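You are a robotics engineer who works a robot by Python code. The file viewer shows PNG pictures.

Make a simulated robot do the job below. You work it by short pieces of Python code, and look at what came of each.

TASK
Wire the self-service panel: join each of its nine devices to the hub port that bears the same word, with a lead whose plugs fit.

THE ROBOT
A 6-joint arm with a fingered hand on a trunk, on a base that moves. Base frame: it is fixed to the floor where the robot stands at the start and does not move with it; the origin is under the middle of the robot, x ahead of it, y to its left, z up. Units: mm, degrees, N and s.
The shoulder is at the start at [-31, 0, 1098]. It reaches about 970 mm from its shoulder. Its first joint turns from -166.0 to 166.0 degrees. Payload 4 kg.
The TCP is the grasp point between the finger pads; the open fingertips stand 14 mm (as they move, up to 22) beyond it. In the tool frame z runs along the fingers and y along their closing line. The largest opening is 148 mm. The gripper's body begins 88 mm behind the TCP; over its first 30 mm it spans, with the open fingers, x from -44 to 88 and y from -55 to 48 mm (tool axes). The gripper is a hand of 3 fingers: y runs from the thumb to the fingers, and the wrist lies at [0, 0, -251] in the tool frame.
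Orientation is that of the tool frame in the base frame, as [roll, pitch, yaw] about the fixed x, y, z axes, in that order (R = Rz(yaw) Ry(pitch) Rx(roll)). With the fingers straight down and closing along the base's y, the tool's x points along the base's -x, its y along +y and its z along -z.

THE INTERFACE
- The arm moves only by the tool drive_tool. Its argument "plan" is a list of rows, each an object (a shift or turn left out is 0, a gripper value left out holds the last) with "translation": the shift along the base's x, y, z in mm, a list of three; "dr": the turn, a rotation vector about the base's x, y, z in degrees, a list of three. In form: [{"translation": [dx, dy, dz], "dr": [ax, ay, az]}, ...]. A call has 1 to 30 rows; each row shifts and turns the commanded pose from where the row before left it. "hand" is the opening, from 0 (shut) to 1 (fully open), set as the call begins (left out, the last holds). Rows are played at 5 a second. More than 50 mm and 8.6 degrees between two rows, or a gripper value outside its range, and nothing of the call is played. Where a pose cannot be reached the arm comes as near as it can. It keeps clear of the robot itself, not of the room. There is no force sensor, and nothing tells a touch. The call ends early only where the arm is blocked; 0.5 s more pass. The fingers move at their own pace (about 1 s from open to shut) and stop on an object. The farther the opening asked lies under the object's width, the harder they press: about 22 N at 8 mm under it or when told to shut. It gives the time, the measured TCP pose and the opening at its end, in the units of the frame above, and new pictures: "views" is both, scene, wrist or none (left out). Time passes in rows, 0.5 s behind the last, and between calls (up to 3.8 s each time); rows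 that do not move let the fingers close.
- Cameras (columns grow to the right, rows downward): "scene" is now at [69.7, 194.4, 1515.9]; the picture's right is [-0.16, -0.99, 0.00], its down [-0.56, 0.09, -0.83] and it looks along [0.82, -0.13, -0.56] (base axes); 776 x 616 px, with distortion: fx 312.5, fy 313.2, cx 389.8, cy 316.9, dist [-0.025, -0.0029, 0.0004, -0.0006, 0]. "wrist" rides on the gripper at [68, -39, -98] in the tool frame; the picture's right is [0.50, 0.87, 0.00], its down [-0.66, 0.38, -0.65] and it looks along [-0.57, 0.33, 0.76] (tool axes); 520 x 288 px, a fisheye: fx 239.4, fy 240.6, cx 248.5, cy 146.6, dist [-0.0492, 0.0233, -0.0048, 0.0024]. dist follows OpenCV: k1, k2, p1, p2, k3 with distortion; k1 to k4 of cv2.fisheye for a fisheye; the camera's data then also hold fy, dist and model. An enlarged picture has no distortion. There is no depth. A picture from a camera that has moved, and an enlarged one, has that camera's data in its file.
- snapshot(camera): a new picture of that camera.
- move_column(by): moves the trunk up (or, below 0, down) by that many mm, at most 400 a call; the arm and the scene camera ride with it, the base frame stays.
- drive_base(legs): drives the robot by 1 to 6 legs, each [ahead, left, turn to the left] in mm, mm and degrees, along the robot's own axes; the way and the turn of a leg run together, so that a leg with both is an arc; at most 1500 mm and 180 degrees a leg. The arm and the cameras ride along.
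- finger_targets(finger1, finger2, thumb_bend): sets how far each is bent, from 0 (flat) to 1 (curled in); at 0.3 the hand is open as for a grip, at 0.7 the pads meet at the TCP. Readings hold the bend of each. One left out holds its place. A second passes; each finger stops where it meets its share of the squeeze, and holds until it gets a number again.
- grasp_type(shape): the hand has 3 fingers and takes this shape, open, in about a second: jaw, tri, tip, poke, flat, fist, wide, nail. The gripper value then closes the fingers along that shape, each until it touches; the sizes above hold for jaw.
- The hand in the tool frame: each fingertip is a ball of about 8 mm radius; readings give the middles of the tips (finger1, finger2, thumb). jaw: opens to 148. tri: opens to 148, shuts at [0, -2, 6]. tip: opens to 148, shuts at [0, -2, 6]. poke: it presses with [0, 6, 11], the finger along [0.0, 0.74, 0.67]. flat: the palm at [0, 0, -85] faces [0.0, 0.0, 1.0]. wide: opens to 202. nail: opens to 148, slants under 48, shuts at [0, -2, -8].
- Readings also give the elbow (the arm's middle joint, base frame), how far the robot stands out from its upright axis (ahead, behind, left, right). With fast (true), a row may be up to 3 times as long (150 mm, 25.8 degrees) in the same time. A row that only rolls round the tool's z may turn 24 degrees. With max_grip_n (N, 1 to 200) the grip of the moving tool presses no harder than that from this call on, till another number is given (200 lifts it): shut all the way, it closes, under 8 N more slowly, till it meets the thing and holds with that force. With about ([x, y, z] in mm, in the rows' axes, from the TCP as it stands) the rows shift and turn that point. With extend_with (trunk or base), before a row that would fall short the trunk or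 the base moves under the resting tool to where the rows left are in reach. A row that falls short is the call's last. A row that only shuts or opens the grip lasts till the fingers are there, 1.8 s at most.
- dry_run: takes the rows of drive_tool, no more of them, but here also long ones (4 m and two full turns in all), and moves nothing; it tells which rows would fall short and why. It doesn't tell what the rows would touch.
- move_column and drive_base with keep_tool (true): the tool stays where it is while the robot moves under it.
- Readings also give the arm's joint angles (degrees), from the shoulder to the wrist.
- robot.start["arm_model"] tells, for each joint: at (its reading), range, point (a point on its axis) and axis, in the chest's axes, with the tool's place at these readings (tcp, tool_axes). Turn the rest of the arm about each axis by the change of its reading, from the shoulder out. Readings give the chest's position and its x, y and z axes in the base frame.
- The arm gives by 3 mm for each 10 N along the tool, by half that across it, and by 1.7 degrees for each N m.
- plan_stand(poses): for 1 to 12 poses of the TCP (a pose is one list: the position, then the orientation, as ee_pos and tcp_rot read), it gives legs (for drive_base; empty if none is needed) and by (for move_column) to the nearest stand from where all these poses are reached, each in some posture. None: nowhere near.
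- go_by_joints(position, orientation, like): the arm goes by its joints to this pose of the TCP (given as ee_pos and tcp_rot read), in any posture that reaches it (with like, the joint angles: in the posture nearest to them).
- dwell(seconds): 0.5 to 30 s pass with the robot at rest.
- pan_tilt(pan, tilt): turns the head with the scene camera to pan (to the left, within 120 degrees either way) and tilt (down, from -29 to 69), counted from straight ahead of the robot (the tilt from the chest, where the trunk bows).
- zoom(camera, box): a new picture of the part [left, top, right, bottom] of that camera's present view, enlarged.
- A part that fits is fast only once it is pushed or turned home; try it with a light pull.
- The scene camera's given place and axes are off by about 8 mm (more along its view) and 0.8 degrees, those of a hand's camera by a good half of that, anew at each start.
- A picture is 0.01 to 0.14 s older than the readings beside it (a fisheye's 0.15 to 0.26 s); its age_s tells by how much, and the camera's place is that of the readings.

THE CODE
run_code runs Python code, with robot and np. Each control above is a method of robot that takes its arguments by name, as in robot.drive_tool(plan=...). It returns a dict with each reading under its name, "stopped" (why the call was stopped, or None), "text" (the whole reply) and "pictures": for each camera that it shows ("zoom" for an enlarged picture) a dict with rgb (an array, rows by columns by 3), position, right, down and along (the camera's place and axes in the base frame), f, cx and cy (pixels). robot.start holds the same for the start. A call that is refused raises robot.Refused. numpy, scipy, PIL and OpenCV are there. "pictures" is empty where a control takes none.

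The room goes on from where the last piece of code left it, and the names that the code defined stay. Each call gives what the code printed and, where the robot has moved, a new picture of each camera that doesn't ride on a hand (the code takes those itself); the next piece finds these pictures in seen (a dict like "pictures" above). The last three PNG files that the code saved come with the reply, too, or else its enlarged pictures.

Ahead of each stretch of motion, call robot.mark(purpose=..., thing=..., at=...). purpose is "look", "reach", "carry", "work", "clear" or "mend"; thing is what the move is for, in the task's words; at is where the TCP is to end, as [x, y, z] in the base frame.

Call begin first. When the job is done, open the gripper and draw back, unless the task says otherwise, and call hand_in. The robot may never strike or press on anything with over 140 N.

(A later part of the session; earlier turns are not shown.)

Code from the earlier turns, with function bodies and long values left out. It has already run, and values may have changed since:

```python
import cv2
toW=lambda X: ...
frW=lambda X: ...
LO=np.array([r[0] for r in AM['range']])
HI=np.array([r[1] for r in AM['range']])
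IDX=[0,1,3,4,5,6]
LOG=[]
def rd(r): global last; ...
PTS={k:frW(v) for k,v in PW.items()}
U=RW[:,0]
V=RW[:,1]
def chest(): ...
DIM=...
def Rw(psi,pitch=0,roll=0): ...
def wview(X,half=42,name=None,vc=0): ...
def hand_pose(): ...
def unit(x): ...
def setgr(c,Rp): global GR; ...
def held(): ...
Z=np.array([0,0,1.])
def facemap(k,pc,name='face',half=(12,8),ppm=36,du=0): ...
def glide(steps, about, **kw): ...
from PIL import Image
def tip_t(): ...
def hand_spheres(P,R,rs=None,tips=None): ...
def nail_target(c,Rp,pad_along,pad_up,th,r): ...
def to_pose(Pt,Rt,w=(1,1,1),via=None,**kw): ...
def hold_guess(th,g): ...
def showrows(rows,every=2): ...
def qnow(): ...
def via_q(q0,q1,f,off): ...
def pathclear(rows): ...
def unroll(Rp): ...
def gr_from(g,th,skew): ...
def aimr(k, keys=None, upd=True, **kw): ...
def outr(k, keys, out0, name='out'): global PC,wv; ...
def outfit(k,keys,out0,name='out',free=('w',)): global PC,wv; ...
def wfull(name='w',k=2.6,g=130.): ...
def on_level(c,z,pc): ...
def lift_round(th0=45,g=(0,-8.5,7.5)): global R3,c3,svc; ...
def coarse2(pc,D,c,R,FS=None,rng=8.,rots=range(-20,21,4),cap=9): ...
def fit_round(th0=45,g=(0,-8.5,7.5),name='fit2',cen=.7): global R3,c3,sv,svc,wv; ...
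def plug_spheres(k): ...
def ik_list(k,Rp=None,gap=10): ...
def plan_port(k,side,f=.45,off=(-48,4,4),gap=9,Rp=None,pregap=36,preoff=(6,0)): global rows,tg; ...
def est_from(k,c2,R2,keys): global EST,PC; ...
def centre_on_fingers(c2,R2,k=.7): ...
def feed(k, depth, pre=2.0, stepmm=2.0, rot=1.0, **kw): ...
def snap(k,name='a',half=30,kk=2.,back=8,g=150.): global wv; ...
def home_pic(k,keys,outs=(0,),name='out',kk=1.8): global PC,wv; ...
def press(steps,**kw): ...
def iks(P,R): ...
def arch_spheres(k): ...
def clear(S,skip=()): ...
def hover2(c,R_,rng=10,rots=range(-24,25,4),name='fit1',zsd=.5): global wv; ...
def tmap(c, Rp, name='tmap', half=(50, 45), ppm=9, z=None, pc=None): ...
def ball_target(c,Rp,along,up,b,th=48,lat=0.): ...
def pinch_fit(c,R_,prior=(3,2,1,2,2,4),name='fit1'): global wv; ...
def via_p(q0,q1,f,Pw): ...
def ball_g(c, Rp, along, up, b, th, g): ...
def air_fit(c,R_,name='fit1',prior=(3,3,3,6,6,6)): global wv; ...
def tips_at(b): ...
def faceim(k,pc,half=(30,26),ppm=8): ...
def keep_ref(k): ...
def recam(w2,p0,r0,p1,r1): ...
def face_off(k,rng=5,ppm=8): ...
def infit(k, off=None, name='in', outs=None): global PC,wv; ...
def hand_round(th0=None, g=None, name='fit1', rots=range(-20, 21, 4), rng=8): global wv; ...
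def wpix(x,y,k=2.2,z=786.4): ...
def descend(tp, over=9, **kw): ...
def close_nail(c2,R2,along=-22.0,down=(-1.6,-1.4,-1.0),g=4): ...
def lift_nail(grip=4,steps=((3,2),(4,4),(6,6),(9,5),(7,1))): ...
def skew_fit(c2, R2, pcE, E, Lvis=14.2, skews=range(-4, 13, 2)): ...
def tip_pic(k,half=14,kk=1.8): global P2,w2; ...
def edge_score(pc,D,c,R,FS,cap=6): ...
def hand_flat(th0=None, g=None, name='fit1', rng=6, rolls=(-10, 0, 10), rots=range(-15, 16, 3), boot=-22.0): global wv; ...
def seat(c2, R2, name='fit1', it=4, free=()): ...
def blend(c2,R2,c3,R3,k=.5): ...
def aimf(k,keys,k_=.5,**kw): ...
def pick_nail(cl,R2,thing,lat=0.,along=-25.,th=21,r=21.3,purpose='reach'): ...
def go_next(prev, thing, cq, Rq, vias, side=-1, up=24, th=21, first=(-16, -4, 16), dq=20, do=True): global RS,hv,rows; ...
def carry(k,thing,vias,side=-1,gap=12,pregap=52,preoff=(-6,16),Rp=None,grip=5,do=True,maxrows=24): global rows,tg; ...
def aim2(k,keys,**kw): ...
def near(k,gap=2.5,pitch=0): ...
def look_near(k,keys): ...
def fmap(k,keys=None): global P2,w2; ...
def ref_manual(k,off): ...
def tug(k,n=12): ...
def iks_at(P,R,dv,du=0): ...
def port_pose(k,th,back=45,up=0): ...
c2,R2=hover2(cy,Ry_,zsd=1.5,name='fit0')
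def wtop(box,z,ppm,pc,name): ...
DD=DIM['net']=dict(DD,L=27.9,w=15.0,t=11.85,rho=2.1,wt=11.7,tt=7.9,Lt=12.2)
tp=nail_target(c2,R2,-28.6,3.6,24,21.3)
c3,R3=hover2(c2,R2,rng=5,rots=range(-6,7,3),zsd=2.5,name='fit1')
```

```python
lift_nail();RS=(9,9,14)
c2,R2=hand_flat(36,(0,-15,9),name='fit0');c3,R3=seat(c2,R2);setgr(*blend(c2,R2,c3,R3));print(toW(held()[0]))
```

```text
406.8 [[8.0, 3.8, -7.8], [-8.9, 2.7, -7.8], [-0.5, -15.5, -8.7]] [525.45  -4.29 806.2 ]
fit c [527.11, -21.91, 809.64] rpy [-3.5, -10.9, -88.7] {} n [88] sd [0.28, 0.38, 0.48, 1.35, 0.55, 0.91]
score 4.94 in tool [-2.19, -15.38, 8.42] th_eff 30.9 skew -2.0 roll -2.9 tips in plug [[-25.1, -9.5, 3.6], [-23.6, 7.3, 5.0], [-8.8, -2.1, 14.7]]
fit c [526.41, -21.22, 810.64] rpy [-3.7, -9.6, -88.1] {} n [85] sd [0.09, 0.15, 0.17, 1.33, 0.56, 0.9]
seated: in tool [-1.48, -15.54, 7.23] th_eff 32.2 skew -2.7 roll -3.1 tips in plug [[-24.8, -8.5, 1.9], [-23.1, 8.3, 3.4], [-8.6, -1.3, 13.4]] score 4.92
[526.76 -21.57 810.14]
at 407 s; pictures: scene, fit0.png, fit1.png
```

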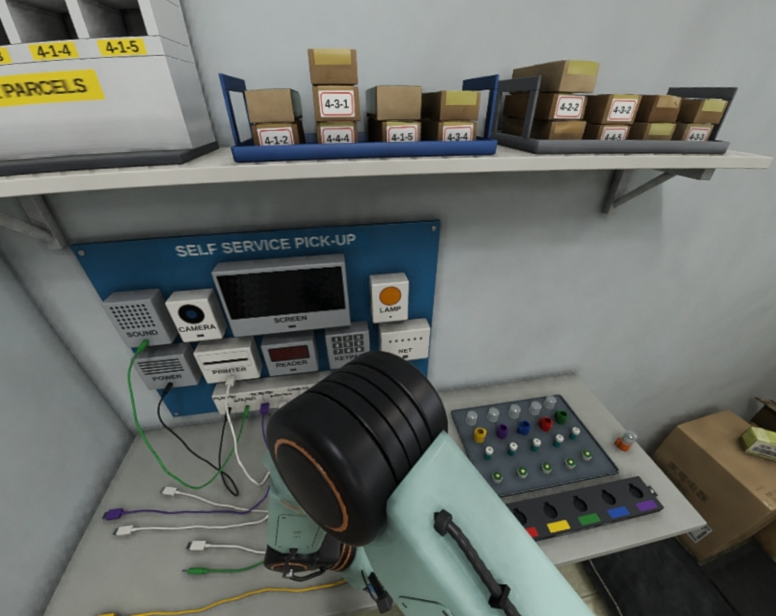

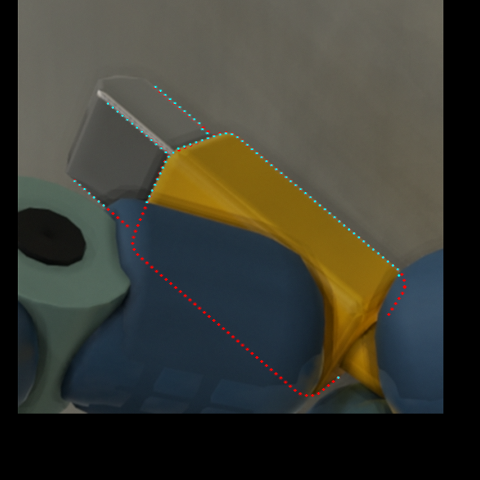

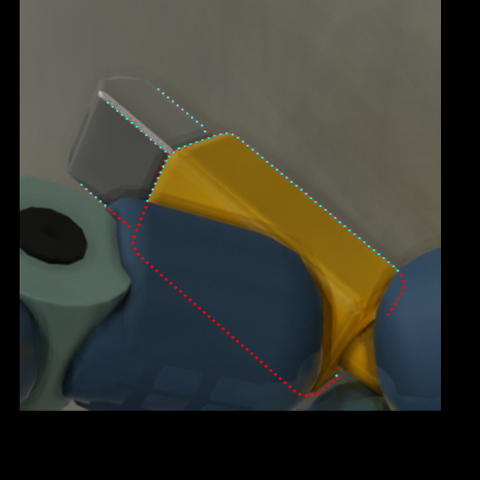

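```python
cp,cR=chest();v0=toW(cp)[1]
LP={'yL':((525,335),90),'w4':((628,399),88),'w3':((678,565),90),'g2':((584,375),90),'p':((716,603),90),'w2':((755,500),72)}
for vb in (-140,-40,60,160,260,360):
    print('base v',vb)
    for k,((u,v),ps) in LP.items():
        print('  ',k,[iks_at(*nail_target(frW(np.array([u,v,784.])),Rw(ps),-28,up,th,21.3),vb-v0) for up,th in ((4,21),(30,39))])
for k in ('dNET','dREADER','dKEYPAD','dLAMP','dSCREEN','dCAMERA'):
    print(k,toW(PTS[k])[1].round())
    for vb in (-140,-40,60,160,260,360): print('   ',vb,[iks_at(*port_pose(k,th),vb-v0) for th in (28,42)])
print(np.array(LO)[IDX],np.array(HI)[IDX])
```

```text
2], [-45, 53, 80, -162, -26, -58]], [[-41, 48, 93, 80, 23, 59], [-41, 48, 93, -100, -23, -121]]]
   w3 [[], [[-48, 74, 36, 32, 39, 116], [-48, 74, 36, -148, -39, -64]]]
   g2 [[[-47, 48, 92, 24, 20, 115], [-47, 48, 92, -156, -20, -65]], [[-42, 45, 103, 93, 23, 43], [-42, 45, 103, -87, -23, -137]]]
   p [[], []]
   w2 [[], [[-43, 67, 51, 31, 25, 125], [-43, 67, 51, -149, -25, -55]]]
base v -40
   yL [[[-40, 37, 122, 86, 10, 45], [-40, 37, 122, -94, -10, -135]], [[-32, 35, 129, 116, 31, 8], [-32, 35, 129, -65, -31, -172]]]
   w4 [[[-38, 45, 98, 33, 19, 99], [-38, 45, 98, -147, -19, -81]], [[-32, 42, 107, 90, 27, 39], [-32, 42, 107, -90, -27, -141]]]
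   w3 [[[-46, 66, 51, 12, 42, 128]], [[-42, 58, 69, 52, 29, 88], [-42, 58, 69, -128, -29, -92]]]
   g2 [[[-39, 41, 108, 46, 15, 84], [-39, 41, 108, -134, -15, -95]], [[-32, 39, 116, 100, 28, 26], [-32, 39, 116, -80, -28, -154]]]
   p [[], [[-42, 68, 47, 39, 37, 104], [-42, 68, 47, -141, -37, -76]]]
   w2 [[[-40, 64, 55, 9, 37, 141]], [[-37, 55, 75, 60, 19, 90], [-37, 55, 75, -120, -19, -90]]]
base v 60
   yL [[[-27, 33, 133, 103, 15, 15], [-27, 33, 133, -77, -15, -165]], [[-17, 33, 137, 107, 36, 1]]]
   w4 [[[-29, 40, 110, 51, 18, 72], [-29, 40, 110, -129, -18, -108]], [[-21, 38, 116, 90, 32, 28], [-21, 38, 116, -90, -32, -152]]]
   w3 [[[-40, 54, 76, 21, 31, 113], [-40, 54, 76, -159, -31, -67]], [[-35, 50, 87, 68, 29, 64], [-34, 50, 87, -112, -29, -116]]]
   g2 [[[-28, 37, 120, 68, 15, 52], [-28, 37, 120, -112, -15, -128]], [[-20, 36, 125, 96, 33, 17], [-20, 36, 125, -84, -33, -163]]]
   p [[[-40, 62, 58, 16, 40, 119], [-40, 62, 58, -164, -40, -61]], [[-35, 56, 72, 55, 32, 80], [-35, 56, 72, -125, -32, -100]]]
   w2 [[[-33, 54, 76, 18, 27, 125], [-33, 54, 76, -162, -27, -55]], [[-28, 48, 90, 80, 22, 63], [-28, 48, 90, -100, -22, -117]]]
base v 160
   yL [[[-12, 31, 139, 100, 19, 3]], [[0, 32, 140, 92, 39, -2]]]
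   w4 [[[-17, 36, 118, 62, 20, 51], [-17, 36, 118, -118, -20, -129]], [[-8, 36, 122, 84, 37, 22], [-8, 36, 122, -96, -37, -158]]]
   w3 [[[-32, 47, 92, 32, 25, 94], [-32, 47, 92, -148, -25, -86]], [[-26, 44, 100, 75, 32, 48], [-26, 44, 100, -105, -32, -132]]]
   g2 [[[-15, 34, 127, 75, 18, 32], [-15, 34, 127, -105, -18, -148]], [[-6, 34, 129, 86, 38, 13], [-6, 34, 129, -94, -38, -167]]]
   p [[[-33, 53, 78, 24, 32, 103], [-33, 53, 78, -156, -32, -77]], [[-27, 49, 88, 65, 33, 61], [-27, 49, 88, -115, -33, -119]]]
   w2 [[[-24, 47, 90, 31, 23, 105], [-24, 47, 90, -149, -23, -75]], [[-19, 44, 100, 86, 27, 48], [-19, 44, 100, -94, -27, -132]]]
base v 260
   yL [[[6, 31, 140, 84, 22, 1]], [[18, 33, 137, 73, 42, 1]]]
   w4 [[[-4, 35, 122, 61, 23, 38], [-4, 35, 122, -119, -23, -142]], [[6, 36, 122, 73, 42, 19], [6, 36, 122, -107, -42, -161]]]
   w3 [[[-22, 42, 103, 42, 24, 74], [-22, 42, 103, -138, -24, -106]], [[-15, 41, 108, 75, 37, 38], [-15, 41, 108, -105, -37, -142]]]
   g2 [[[-1, 33, 130, 70, 22, 23], [-1, 33, 130, -110, -22, -157]], [[10, 34, 129, 73, 42, 12], [10, 34, 129, -107, -42, -168]]]
   p [[[-24, 47, 92, 33, 29, 86], [-24, 47, 92, -147, -29, -94]], [[-18, 45, 97, 68, 37, 49], [-18, 45, 97, -112, -37, -131]]]
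   w2 [[[-14, 43, 98, 41, 24, 86], [-14, 43, 98, -139, -24, -94]], [[-8, 41, 105, 83, 33, 41], [-8, 41, 105, -97, -33, -139]]]
base v 360
   yL [[[23, 32, 136, 63, 26, 6]], [[33, 35, 130, 55, 47, 5]]]
   w4 [[[10, 35, 122, 54, 28, 32], [10, 35, 121, -126, -28, -148]], [[19, 37, 118, 60, 48, 19], [19, 37, 118, -120, -48, -161]]]
   w3 [[[-11, 39, 110, 48, 26, 58], [-11, 39, 110, -132, -26, -122]], [[-3, 39, 111, 69, 42, 32], [-3, 39, 111, -111, -42, -148]]]
   g2 [[[14, 33, 128, 58, 27, 21], [14, 33, 128, -122, -27, -159]], [[24, 36, 124, 58, 48, 13], [24, 36, 124, -122, -48, -167]]]
   p [[[-14, 43, 100, 40, 29, 70], [-14, 43, 100, -140, -29, -110]], [[-7, 43, 103, 66, 42, 41], [-7, 43, 103, -114, -42, -139]]]
   w2 [[[-4, 42, 102, 46, 27, 71], [-4, 42, 102, -134, -27, -109]], [[4, 41, 107, 76, 39, 38], [4, 41, 107, -104, -39, -142]]]
dNET -80.0
    -140 [[[-6, 23, 97, -10, 24, -166]], [[-6, 20, 109, -85, 6, -90], [-6, 20, 109, 95, -6, 90]]]
    -40 [[[6, 23, 97, 7, 24, 169]], [[6, 20, 109, 87, 4, 90], [6, 20, 109, -93, -4, -90]]]
    60 [[[17, 25, 93, 21, 27, 148], [17, 25, 93, -159, -27, -32]], [[18, 23, 105, 78, 14, 91], [18, 23, 105, -102, -14, -89]]]
    160 [[[27, 31, 84, 28, 34, 135], [27, 31, 84, -152, -34, -45]], [[29, 28, 97, 70, 23, 93], [29, 28, 97, -110, -23, -87]]]
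    260 [[[35, 39, 70, 30, 43, 129], [35, 39, 70, -150, -43, -51]], [[38, 35, 84, 62, 32, 97], [38, 35, 84, -118, -32, -83]]]
    360 [[[42, 52, 46, 29, 56, 128], [42, 52, 46, -151, -56, -52]], [[45, 46, 64, 53, 42, 104], [45, 46, 64, -127, -42, -76]]]
dREADER 192.0
    -140 [[[-33, 38, 72, -30, 42, -129], [-33, 38, 72, 150, -42, 51]], [[-35, 34, 85, -62, 31, -97], [-35, 34, 85, 118, -31, 83]]]
    -40 [[[-24, 30, 85, -27, 33, -136], [-24, 30, 85, 153, -33, 44]], [[-26, 27, 98, -70, 22, -93], [-26, 27, 98, 110, -22, 87]]]
    60 [[[-14, 25, 94, -20, 27, -151], [-14, 25, 94, 160, -27, 29]], [[-15, 22, 106, -79, 13, -91], [-15, 22, 106, 101, -13, 89]]]
    160 [[[-3, 23, 97, -5, 23, -172]], [[-3, 20, 109, -88, 3, -90], [-3, 20, 109, 92, -3, 90]]]
    260 [[[9, 23, 96, 12, 24, 163]], [[10, 20, 108, 85, 7, 90], [10, 20, 108, -95, -7, -90]]]
    360 [[[20, 27, 91, 24, 29, 144], [20, 27, 91, -156, -29, -36]], [[21, 24, 103, 76, 16, 92], [21, 24, 103, -104, -16, -88]]]
dKEYPAD 57.0
    -140 [[[-21, 28, 89, -25, 31, -140], [-21, 28, 89, 155, -31, 40]], [[-22, 25, 101, -73, 19, -92], [-22, 25, 101, 107, -19, 88]]]
    -40 [[[-10, 24, 95, -15, 25, -157]], [[-11, 21, 107, -82, 9, -91], [-11, 21, 107, 98, -9, 89]]]
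    60 [[], [[1, 20, 109, 93, 1, 87], [1, 20, 109, -88, -1, -92]]]
    160 [[[13, 24, 95, 17, 26, 155], [13, 24, 95, -163, -26, -25]], [[14, 21, 107, 81, 10, 91], [14, 21, 107, -99, -10, -89]]]
    260 [[[23, 28, 88, 26, 31, 139], [23, 28, 88, -154, -31, -41]], [[25, 25, 100, 73, 20, 92], [25, 25, 100, -107, -20, -88]]]
    360 [[[32, 35, 76, 30, 40, 130], [32, 35, 76, -150, -40, -50]], [[35, 32, 89, 65, 29, 96], [35, 32, 89, -115, -29, -84]]]
dLAMP -43.0
    -140 [[[-10, 16, 86, -10, 42, -163]], [[-11, 11, 100, -27, 21, -147], [-12, 11, 100, 153, -21, 33]]]
    -40 [[], []]
    60 [[[13, 17, 85, 11, 42, 162]], [[14, 11, 99, 29, 22, 144], [14, 11, 99, -151, -22, -36]]]
    160 [[[24, 22, 78, 19, 47, 148], [24, 22, 78, -161, -47, -32]], [[26, 16, 93, 42, 30, 126], [26, 16, 93, -138, -30, -54]]]
    260 [[[33, 30, 65, 23, 55, 139], [33, 30, 65, -157, -55, -41]], [[36, 24, 81, 45, 39, 118], [36, 24, 81, -135, -39, -62]]]
    360 [[[41, 44, 41, 25, 67, 136], [41, 44, 41, -155, -67, -44]], [[44, 35, 63, 44, 49, 117], [44, 35, 63, -136, -49, -63]]]
dSCREEN 172.0
    -140 [[[-32, 30, 64, -23, 56, -139], [-32, 30, 64, 157, -56, 41]], [[-35, 25, 80, -45, 40, -118], [-35, 25, 80, 135, -40, 62]]]
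    -40 [[[-23, 22, 77, -19, 48, -148], [-23, 22, 77, 161, -48, 32]], [[-25, 17, 92, -42, 30, -125], [-25, 17, 92, 138, -30, 55]]]
    60 [[[-12, 17, 85, -11, 43, -161]], [[-13, 11, 99, -30, 22, -143], [-13, 11, 99, 150, -22, 37]]]
    160 [[], []]
    260 [[[11, 16, 86, 10, 42, 164]], [[13, 11, 100, 26, 21, 148], [13, 11, 100, -154, -21, -32]]]
    360 [[[22, 21, 79, 18, 47, 150], [22, 21, 79, -162, -47, -30]], [[24, 15, 94, 41, 29, 128], [24, 15, 94, -139, -29, -52]]]
dCAMERA 360.0
    -140 [[], [[-48, 54, 29, -40, 65, -125], [-48, 54, 29, 140, -65, 55]]]
    -40 [[[-39, 42, 43, -25, 67, -136], [-39, 42, 43, 155, -67, 44]], [[-42, 34, 64, -44, 49, -117], [-42, 34, 64, 136, -49, 63]]]
    60 [[[-31, 29, 66, -23, 55, -140], [-31, 29, 66, 157, -55, 40]], [[-34, 23, 82, -45, 38, -119], [-34, 23, 82, 135, -38, 61]]]
    160 [[[-22, 21, 78, -18, 47, -149], [-22, 21, 78, 162, -47, 31]], [[-24, 16, 93, -41, 29, -127], [-24, 16, 93, 139, -29, 53]]]
    260 [[[-11, 16, 85, -10, 42, -163]], [[-12, 11, 100, -28, 22, -146], [-12, 11, 100, 152, -22, 34]]]
    360 [[], []]
[-164.  -84.    2. -164. -115. -172.] [164. 118. 147. 164. 115. 172.]
at 407 s; pictures: none, as the robot has not moved
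```

```python
print({k:v for k,v in last.items() if k not in('pictures','text')})
KEYS=['hNET']
carry('hNET','yellow lead, right plug',[(.08,(528,-60,840)),(.2,(555,-150,865)),(.45,(650,-135,885)),(.8,(755,-30,905))],side=-1,gap=14,Rp=Rw(0,-1),do=False)
```

```text
{'stopped': None, 'time_s': 406.8, 'ee_pos': [518.5, -85.3, 806.2], 'tcp_rot': [-138.2, -0.2, 170.3], 'opening': 8.8, 'shape': 'nail', 'bend': [0.74, 0.74, 0.58], 'fingertips': [[8.0, 3.8, -7.8], [-8.9, 2.7, -7.8], [-0.5, -15.5, -8.7]], 'joint angles': [-42.2, 42.1, 0.0, 116.2, 138.4, -56.8, 171.5], 'elbow': [459.3, -19.6, 1313.4], "joints allow a turn about the tool's z of": [0.0, -340.0], 'trunk travel left (down, up)': [-250.0, 67.0], 'robot x, y, heading': [227.4, -177.7, -7.9], 'stands out': [340.0, 293.0, 357.0, 260.0], 'chest position': [165.0, -168.2, 1103.2], 'chest axes': [[0.9785, -0.1372, -0.1542], [0.1388, 0.9903, 0.0], [0.1527, -0.0214, 0.988]], 'head pan, tilt': [-9.2, 34.2]}
rows 18 max 43 7.7 clear {'hub': 23.8, 'low': 29.1, 'table': 18.5, 'plugs': 12.4, 'arch': 9.1} q [[-42, 42, 116, 138, -57, 172], [-36, 33, 125, 135, -53, 166], [-20, 25, 130, 129, -48, 158], [-16, 21, 126, 118, -36, 141], [-19, 23, 118, 103, -20, 117], [-17, 26, 113, 94, -11, 104], [-17, 32, 105, 106, -11, 90]]
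path [[525, -4, 806], [528, -59, 840], [546, -141, 861], [609, -149, 877], [659, -129, 886], [700, -94, 892], [735, -54, 900], [765, -18, 907], [788, 7, 904], [831, 14, 887]]
dry: every row is in reach
[([527, -64, 828], [-4, -10, -87]), ([538, -143, 858], [-6, -7, -89]), ([583, -196, 873], [-4, -2, -85]), ([652, -182, 883], [-1, 2, -71]), ([706, -148, 888], [1, 3, -55]), ([752, -101, 895], [2, 3, -40]), ([791, -52, 904], [3, 1, -25]), ([819, -10, 908], [2, 0, -9]), ([862, 14, 897], [-2, -2, 3]), ([874, 16, 889], [0, -1, 0])]
{'hub': 23.8, 'low': 29.2, 'up': 113.9, 'wall': 71.4, 'shelf': 280.1, 'table': 22.7, 'lwall': 461.4, 'tray': 71.4, 'strip': 87.3, 'tab': 97.3, 'plugs': 12.4, 'arch': 9.0}
at 407 s; pictures: scene
```

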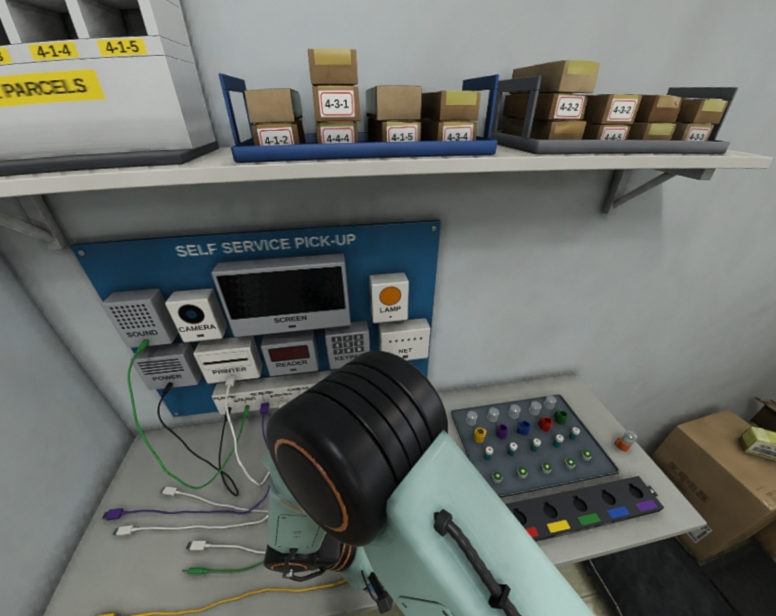

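```python
carry('hNET','yellow lead, right plug',[(.08,(528,-60,840)),(.2,(555,-150,865)),(.45,(650,-135,885)),(.8,(755,-30,905))],side=-1,gap=14,Rp=Rw(0,-1),grip=6)
c4,R4=aim2('hNET',KEYS);keep_ref('hNET');snap('hNET','a',half=40,back=14)
```

```text
rows 18 max 43 7.7 clear {'hub': 23.8, 'low': 29.1, 'table': 18.5, 'plugs': 12.4, 'arch': 9.1} q [[-42, 42, 116, 138, -57, 172], [-36, 33, 125, 135, -53, 166], [-20, 25, 130, 129, -48, 158], [-16, 21, 126, 118, -36, 141], [-19, 23, 118, 103, -20, 117], [-17, 26, 113, 94, -11, 104], [-17, 32, 105, 106, -11, 90]]
path [[525, -4, 806], [528, -59, 840], [546, -141, 861], [609, -149, 877], [659, -129, 886], [700, -94, 892], [735, -54, 900], [765, -18, 907], [788, 7, 904], [831, 14, 887]]
dry: every row is in reach
t 410.8 at [829.78  13.97 885.6 ] err [-1.01 -0.5  -1.01] [-0.2, 0.27, 0.19] q [-16.  32. 105. 109. -11.  88.] bend [0.74, 0.74, 0.6]
[[8.2, 1.1, -7.2], [-7.3, 1.3, -6.9], [-0.4, -13.3, -10.9]]
fit c [849.81, 14.87, 885.5] rpy [3.5, -0.4, -0.2] {} n [96] sd [0.51, 0.48, 0.8, 0.68, 1.13, 0.78]
score 5.01 in tool [-2.26, -17.32, 10.09] th_eff 31.9 skew -1.9 roll 0.7 tips in plug [[-25.1, -9.5, 5.1], [-24.6, 5.9, 4.5], [-14.6, -1.2, 15.7]]
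ports [('hNET', 44)] corr [-0.02, 0.37, 0.4, -0.05, 0.14, 0.12] bias 0.03 rms 0.34
tip - port [-12.43, 0.09, -4.11] rpy [3.5, -0.2, -0.2]
fit c [848.5, 13.17, 887.93] rpy [3.1, 1.5, 0.6] {} n [93] sd [0.14, 0.11, 0.19, 0.74, 1.08, 0.85]
seated: in tool [-0.63, -17.6, 7.3] th_eff 33.8 skew -2.6 roll 0.2 tips in plug [[-24.0, -7.7, 1.7], [-23.3, 7.7, 1.2], [-13.7, 0.4, 12.7]] score 5.19
ports [('hNET', 44)] corr [-0.0, 0.38, 0.39, -0.04, 0.14, 0.1] bias 0.03 rms 0.36
tip - port [-13.75, -1.28, -2.51] rpy [3.0, 1.6, 0.6]
ports [('hNET', 44)] corr [0.01, 0.38, 0.4, -0.04, 0.14, 0.1] bias 0.03 rms 0.33
tip - port [-13.09, -0.6, -3.3] rpy [3.3, 0.7, 0.2]
at 411 s; pictures: scene, fit0.png, a.png
```

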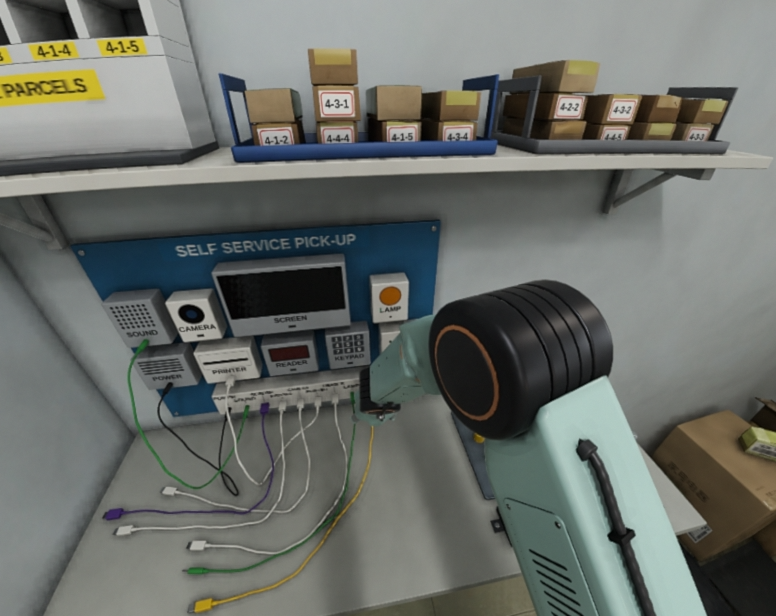

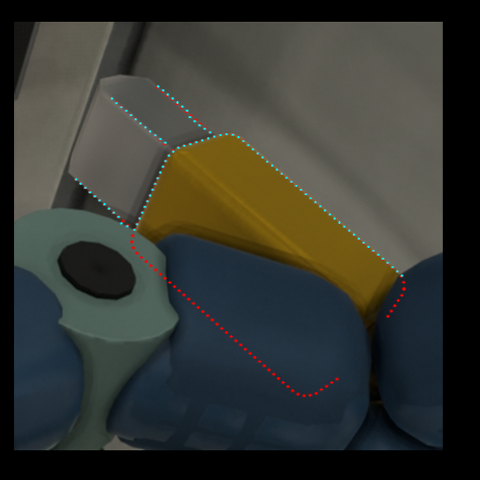

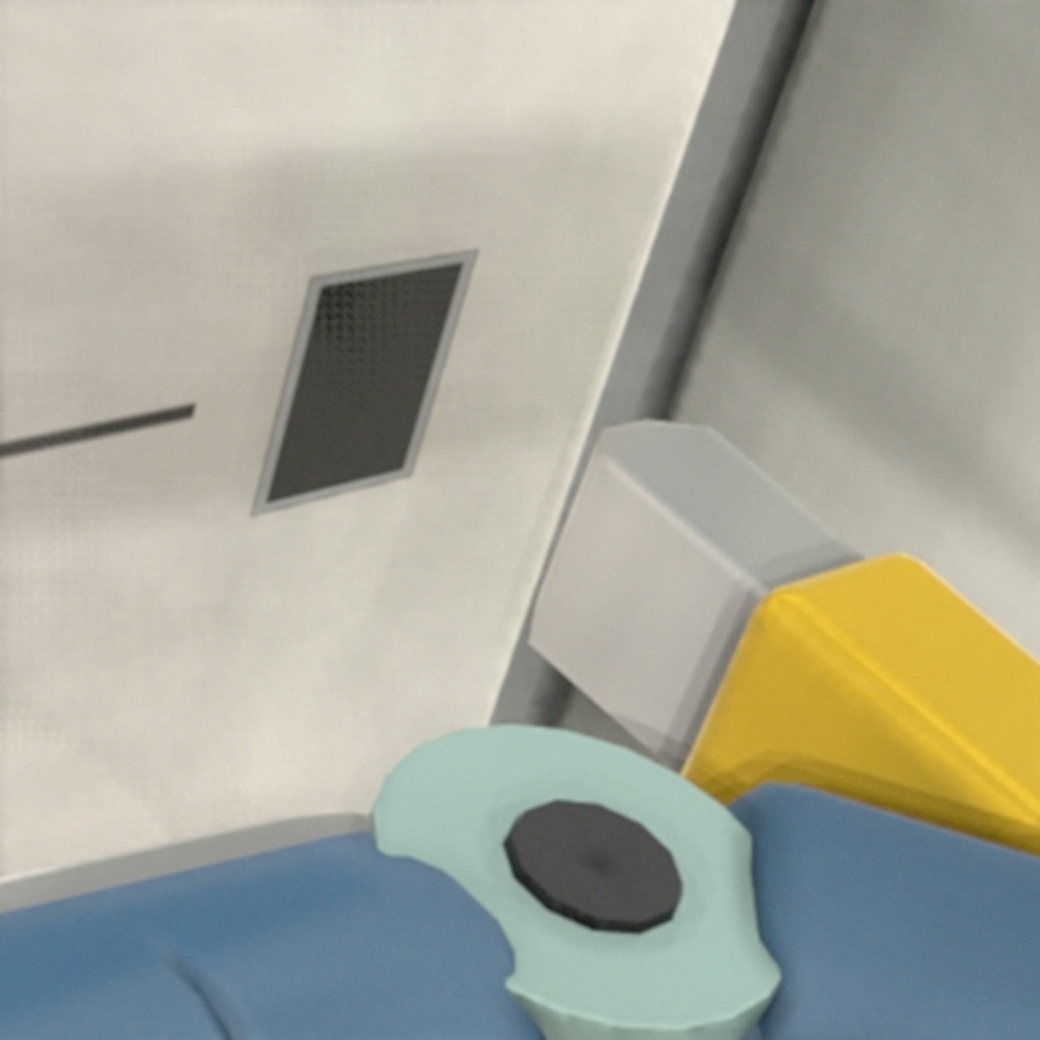

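```python
DD=DIM['net']={k:(v*.982 if k in('L','w','t','wt','tt','Lt') else v) for k,v in DD.items()}
c4,R4=aim2('hNET',KEYS);keep_ref('hNET')
near('hNET',gap=3,pitch=0);c4,R4=look_near('hNET',KEYS);tip_pic('hNET',half=16)
```

```text
fit c [848.99, 13.4, 887.32] rpy [3.5, -0.6, -0.3] {} n [93] sd [0.51, 0.49, 0.8, 0.69, 1.19, 0.82]
score 5.0 in tool [-0.84, -17.68, 8.08] th_eff 31.7 skew -1.8 roll 0.7 tips in plug [[-24.3, -8.2, 3.2], [-23.8, 7.3, 2.7], [-13.7, 0.2, 13.8]]
ports [('hNET', 44)] corr [-0.02, 0.36, 0.39, -0.05, 0.15, 0.11] bias 0.03 rms 0.36
tip - port [-13.72, -1.45, -2.2] rpy [3.4, -0.4, -0.3]
fit c [848.66, 12.96, 887.94] rpy [3.3, -0.0, -0.1] {} n [93] sd [0.14, 0.11, 0.19, 0.69, 0.98, 0.79]
seated: in tool [-0.43, -17.76, 7.38] th_eff 32.3 skew -2.0 roll 0.5 tips in plug [[-24.0, -7.8, 2.3], [-23.5, 7.7, 1.8], [-13.5, 0.6, 13.1]] score 5.15
ports [('hNET', 44)] corr [-0.02, 0.36, 0.41, -0.05, 0.14, 0.12] bias 0.04 rms 0.33
tip - port [-14.04, -1.77, -1.83] rpy [3.3, 0.1, -0.1]
ports [('hNET', 44)] corr [-0.03, 0.35, 0.41, -0.06, 0.14, 0.14] bias 0.03 rms 0.32
tip - port [-13.87, -1.6, -2.02] rpy [3.4, -0.1, -0.2]
t 411.8 asked [10.9, 1.3, 2.1] [-3.4, 0.1, 0.2] got [12.3, 0.9, 4.6] None [[6.9, 1.2, -6.0], [-7.3, 1.3, -6.9], [0.5, -11.5, -10.5]]
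fit c [861.57, 13.87, 892.88] rpy [1.8, -2.3, -1.7] {} n [96] sd [0.42, 0.37, 0.68, 0.79, 1.21, 0.76]
score 5.16 in tool [-0.33, -18.44, 7.4] th_eff 30.1 skew -0.4 roll 1.9 tips in plug [[-23.8, -7.0, 2.0], [-24.2, 7.2, 2.2], [-15.0, -0.3, 12.0]]
fit c [861.64, 13.96, 892.73] rpy [1.8, -2.5, -1.8] {} n [97] sd [0.13, 0.1, 0.2, 0.78, 0.99, 0.67]
seated: in tool [-0.42, -18.42, 7.55] th_eff 29.9 skew -0.3 roll 2.0 tips in plug [[-23.8, -7.1, 2.2], [-24.3, 7.1, 2.5], [-15.0, -0.4, 12.2]] score 5.1
ports [('hNET', 24)] corr [1.4, 0.57, 0.82, -0.22, 0.34, 0.18] bias 0.17 rms 0.41
tip - port [-2.79, -1.81, 2.86] rpy [1.8, -1.9, -1.7]
per mm of gap [1.05, -1.47] model end on map [1.12, -1.24]
{'hub': 14.6, 'low': 19.7, 'up': 102.7, 'wall': 61.1, 'shelf': 286.1, 'table': 105.6, 'lwall': 598.4, 'tray': 191.0, 'strip': 282.7, 'tab': 298.1, 'plugs': 11.1, 'arch': 11.0}
face off [-2.12, 4.5, 0.93] ray [0.47, 0.51, -0.72]
at 412 s; pictures: scene, fit0.png, a.png, face.png
```

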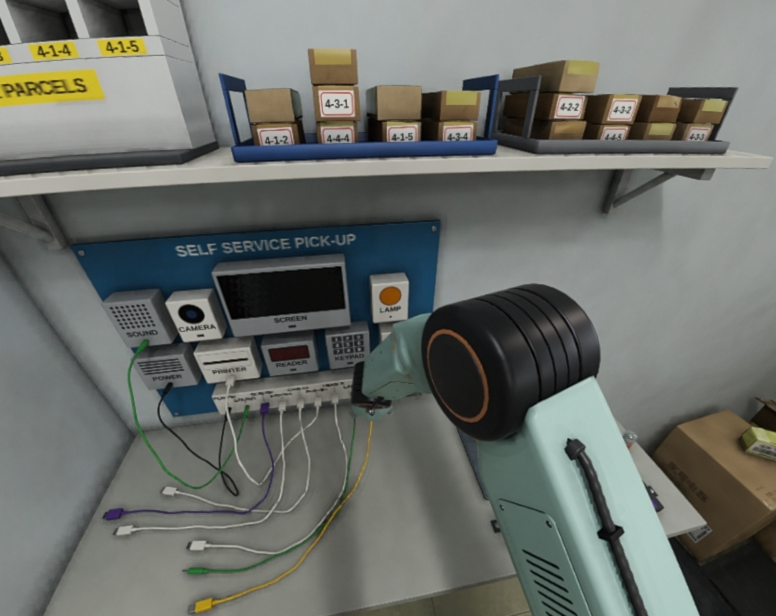

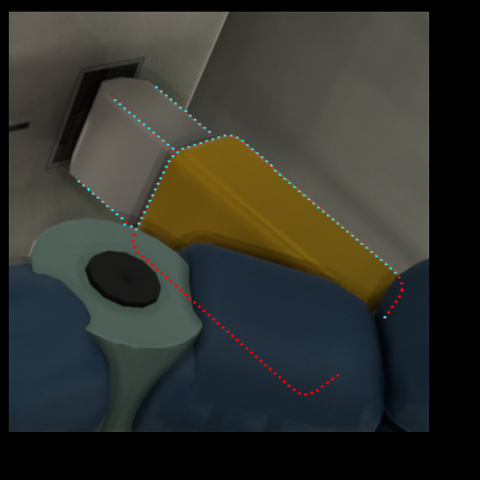

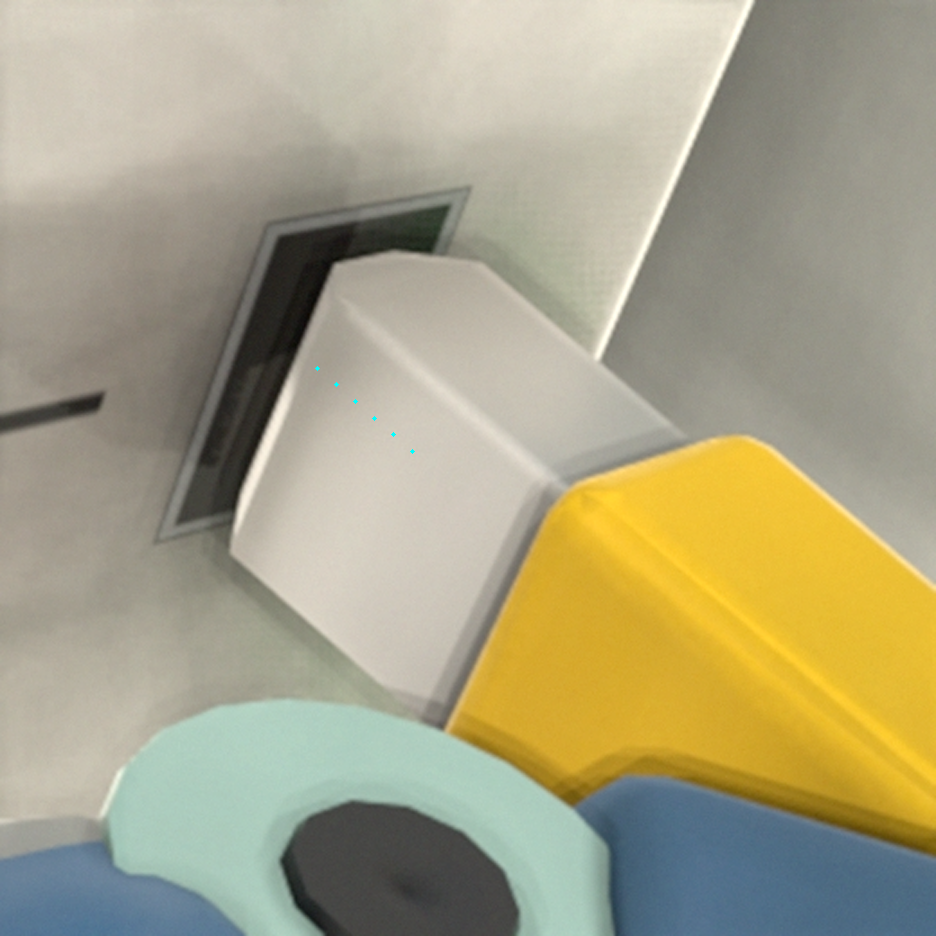

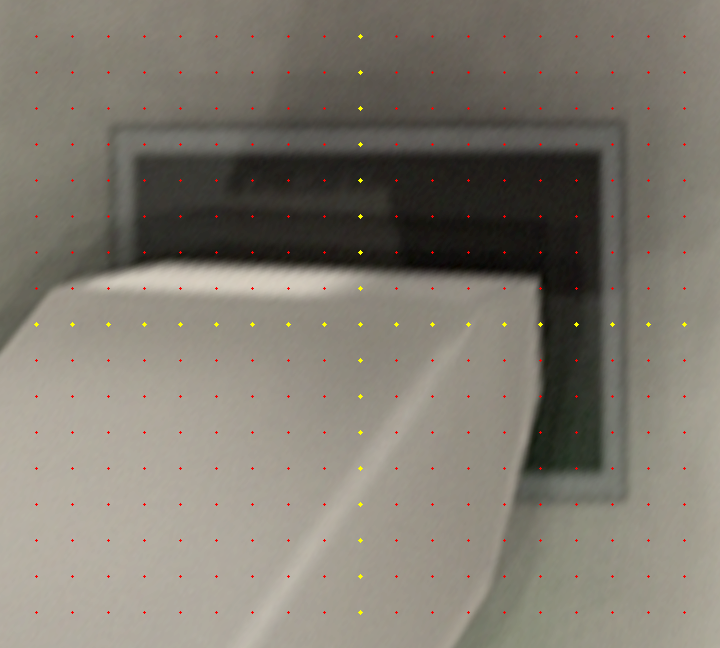

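```python
w2=wview(PTS['hNET']-U*2+Z*2,11);im=w2['rgb'].astype(float);print(im.shape)
im=np.clip(255*(im/130.)**.55,0,255).astype(np.uint8);Image.fromarray(cv2.resize(im,None,fx=2,fy=2,interpolation=cv2.INTER_CUBIC)).save('a.png')
off=face_off('hNET');e=V*off[0]+Z*off[1];a=unit(PTS['hNET']-w2['position']);P2=dict(w2,position=w2['position']-(e-a*(e@a)))
acc=0
for i in range(6):
    w3=wview(PTS['hNET']-U*2+Z*2,11);acc=acc+w3['rgb'].astype(float)/6
facemap('hNET',dict(P2,rgb=np.clip((acc-12)*3.2,0,255).astype(np.float32)),half=(10,9),ppm=45)
```

```text
(520, 520, 3)
code117:4: RuntimeWarning: invalid value encountered in power
  im=cv2.remap(pc['rgb'],uv[:,0].reshape(a.shape),uv[:,1].reshape(a.shape),cv2.INTER_CUBIC).astype(float);im=np.ascontiguousarray(np.clip(255*(im/160)**.8,0,255).astype(np.uint8))
code117:4: RuntimeWarning: invalid value encountered in cast
  im=cv2.remap(pc['rgb'],uv[:,0].reshape(a.shape),uv[:,1].reshape(a.shape),cv2.INTER_CUBIC).astype(float);im=np.ascontiguousarray(np.clip(255*(im/160)**.8,0,255).astype(np.uint8))
at 412 s; pictures: a.png, face.png
```

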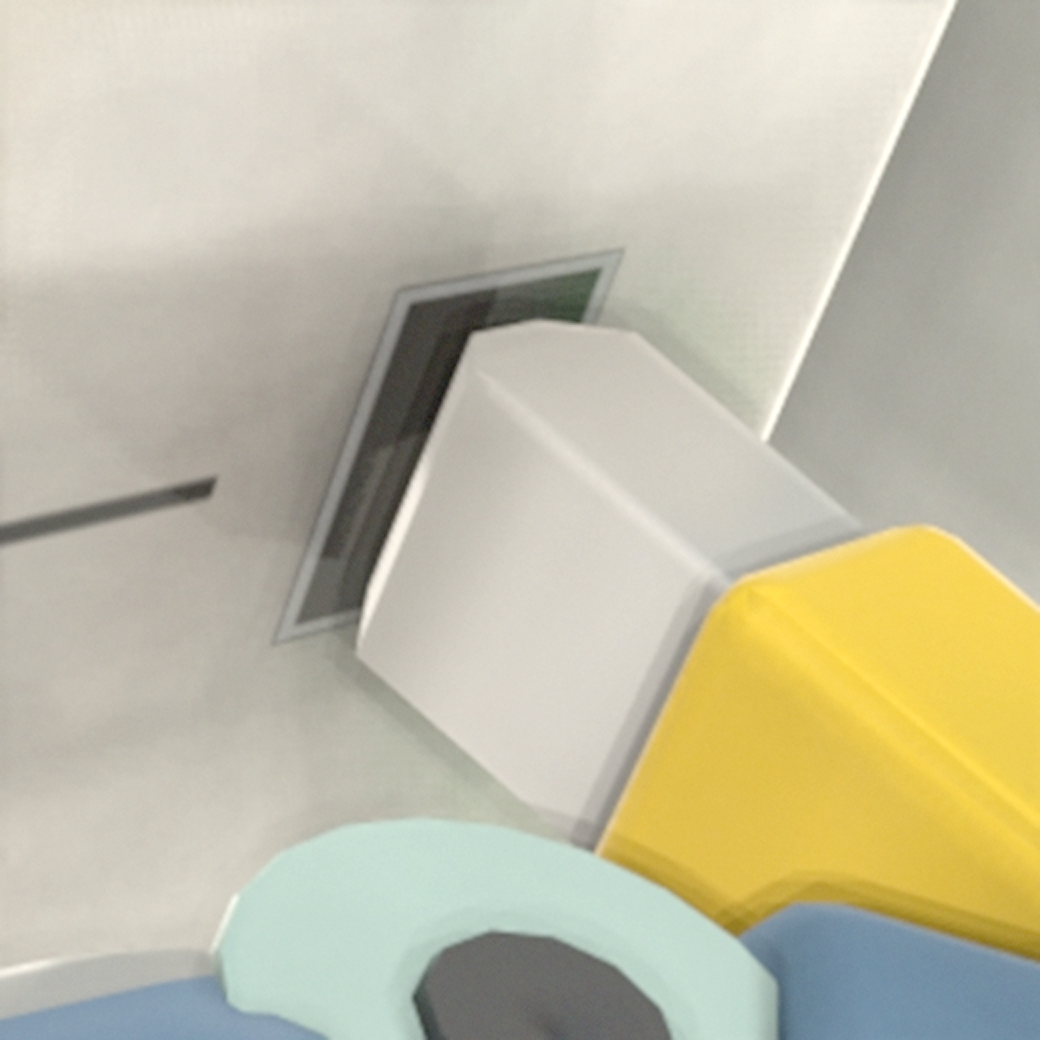

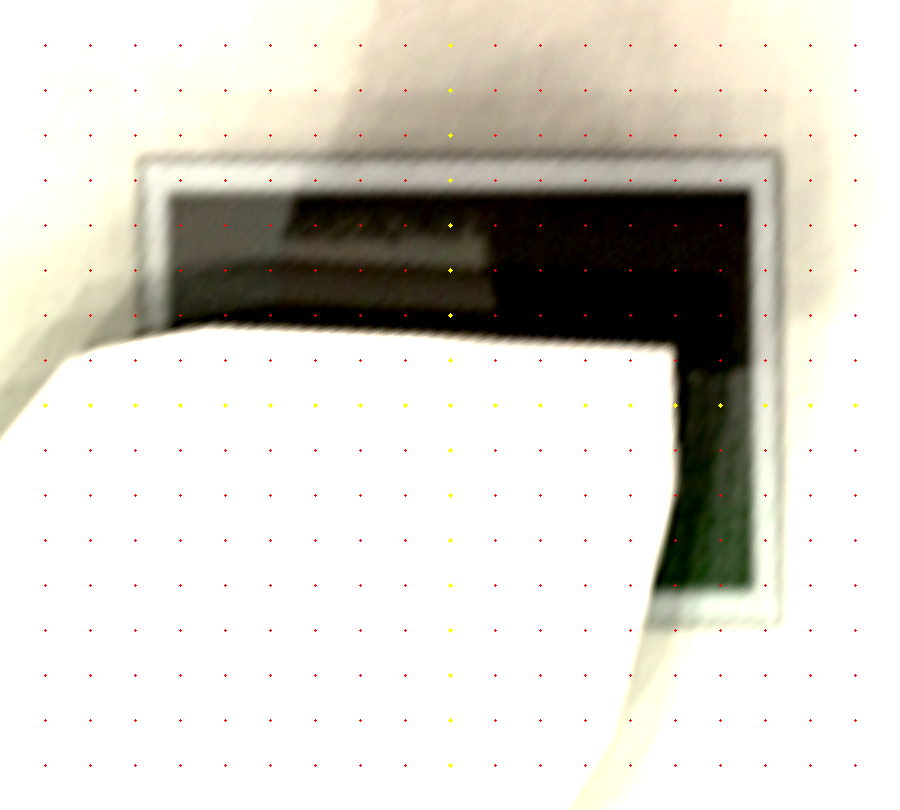

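```python
DD=DIM['net']=dict(DD,L=27.9,w=15.0,t=11.85,wt=11.7,tt=7.9,Lt=12.5,cut=2.8)
press([(1,.4,-.6),(2,0,-.2),(2,0,0)]);tip_pic('hNET',half=18)
```

```text
t 412.8 asked [5.0, 0.4, -0.8] got [3.4, 1.4, -2.3] None [[6.9, 1.2, -6.0], [-7.9, 1.9, -7.0], [0.4, -10.7, -9.8]]
face off [0.75, 0.5, 0.89] ray [0.46, 0.51, -0.72]
at 413 s; pictures: scene, a.png, face.png
```

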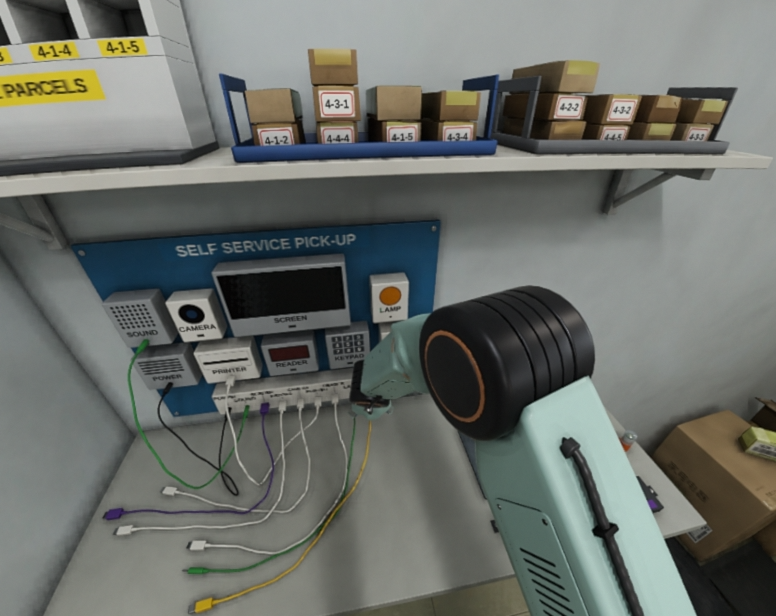

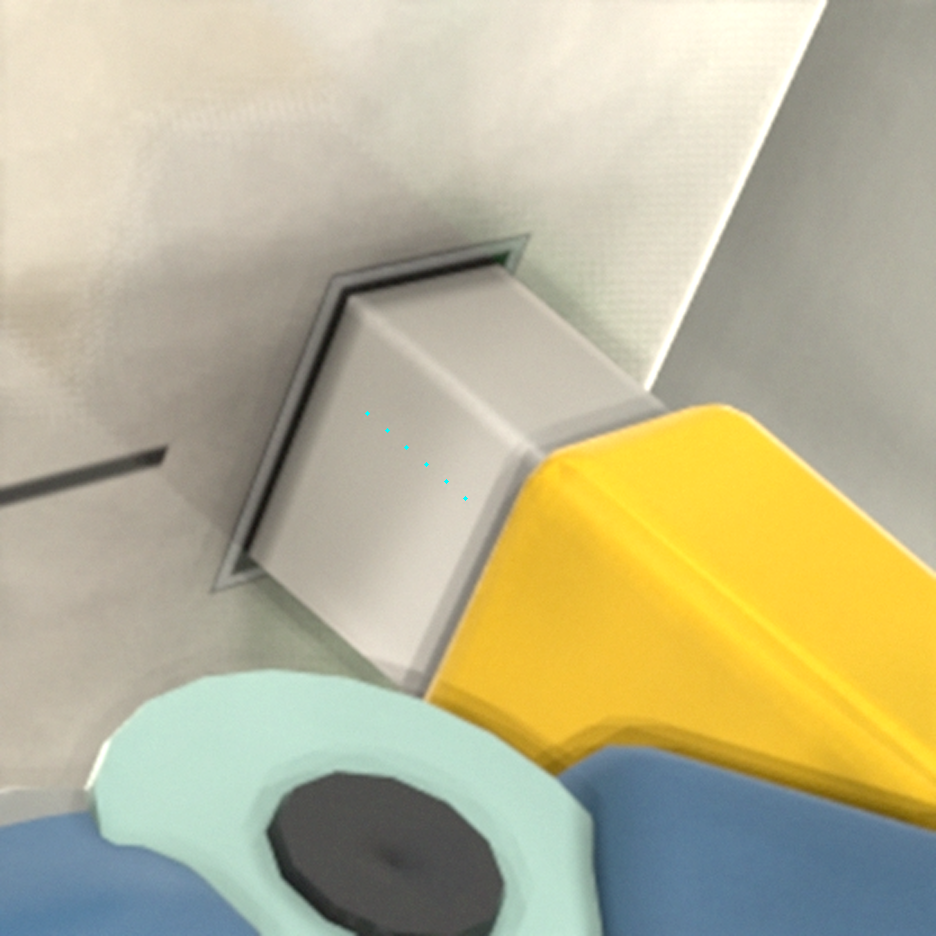

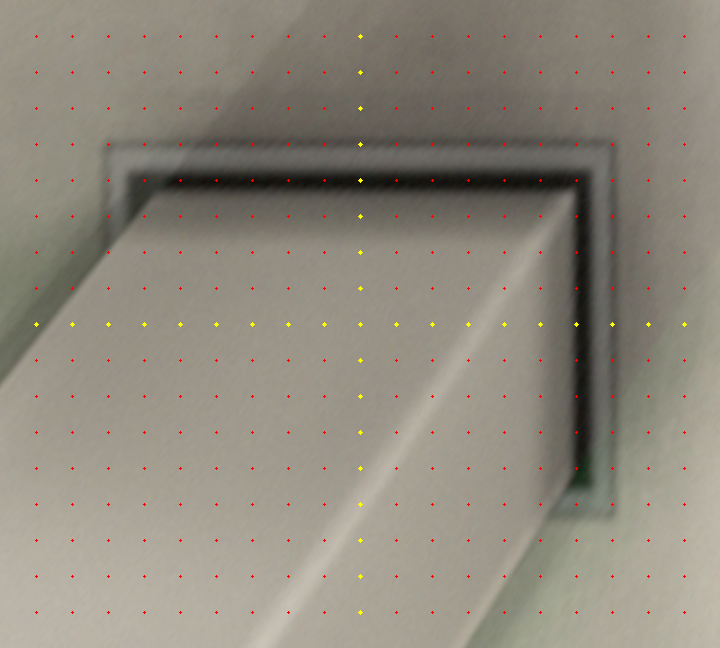

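```python
ci,Ri=infit('hNET',outs=np.arange(6,12,.25))
```

```text
face off [0.75, 0.5, 0.89]
coarse [3.49, 9.25, 0.0, 0.0]
body front [-9.27, -0.4, 0.08] rpy [0.2, -0.7, -1.0] TCP [-42.8, -0.6, -2.4] tips [[-47.2, -7.3, 2.0], [-47.8, 7.5, 2.5], [-39.0, -1.1, 11.6]]
at 413 s; pictures: in.png
```

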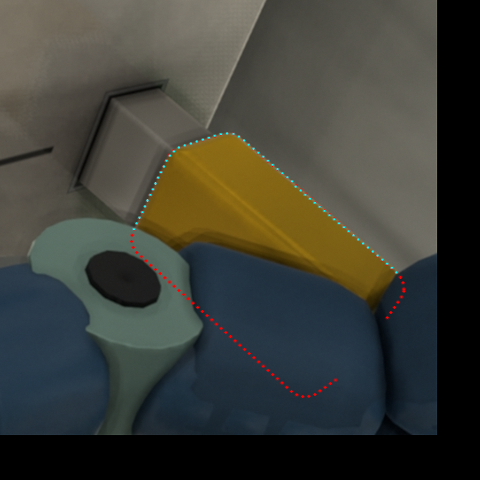

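```python
P,R=hand_pose();ab=R.T@(ci-Ri[:,0]*24-P)
glide([((3,-.1,.3),(0,-4,0),2),((3.5,0,.2),(0,-6,0),2)],ab,max_grip_n=10)
ci,Ri=infit('hNET',outs=np.arange(1,8,.25))
```

```text
t 414.0 got [4.0, 0.1, 1.8] asked [6.7, -0.1, 1.3] None [0.74, 0.74, 0.61]
face off [1.12, 1.75, 0.87]
coarse [3.42, 5.0, 0.0, -2.0]
body front [-5.16, -0.5, -0.12] rpy [-0.0, -1.8, -1.4] TCP [-39.1, -1.2, -1.4] tips [[-44.1, -8.2, 2.9], [-45.0, 8.5, 1.9], [-38.6, -1.1, 14.1]]
at 414 s; pictures: scene, in.png
```

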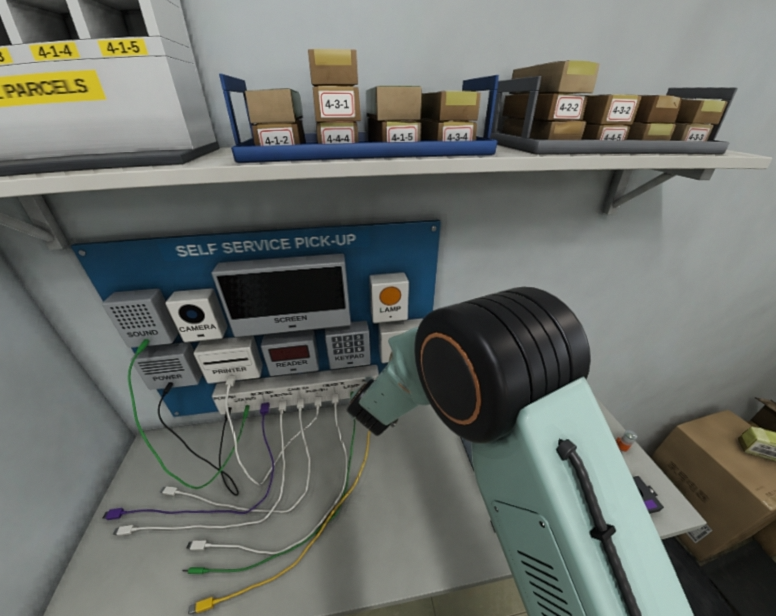

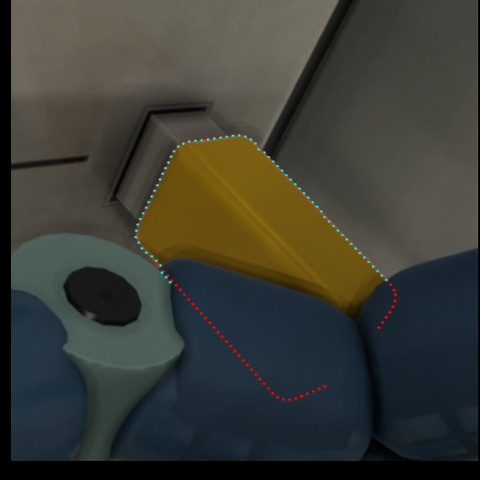

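```python
press([(2,-.2,.4),(2.5,-.2,.2),(2.5,0,0),(2.4,0,0)],max_grip_n=20)
ci,Ri=infit('hNET',outs=np.arange(-1,6,.25));snap('hNET','a')
```

```text
t 415.1 asked [9.4, -0.4, 0.6] got [5.1, -0.5, -0.7] None [[7.0, 2.1, -5.7], [-8.5, 2.2, -6.1], [0.4, -7.4, -11.4]]
face off [1.38, 0.75, 0.87]
coarse [3.15, -0.25, 1.0, -4.0]
body front [-0.16, -0.75, -0.63] rpy [-0.0, -1.9, -1.1] TCP [-33.5, -1.5, -1.6] tips [[-39.1, -8.4, 1.2], [-38.9, 7.1, 1.5], [-35.6, -1.9, 11.8]]
at 415 s; pictures: scene, in.png, a.png
```

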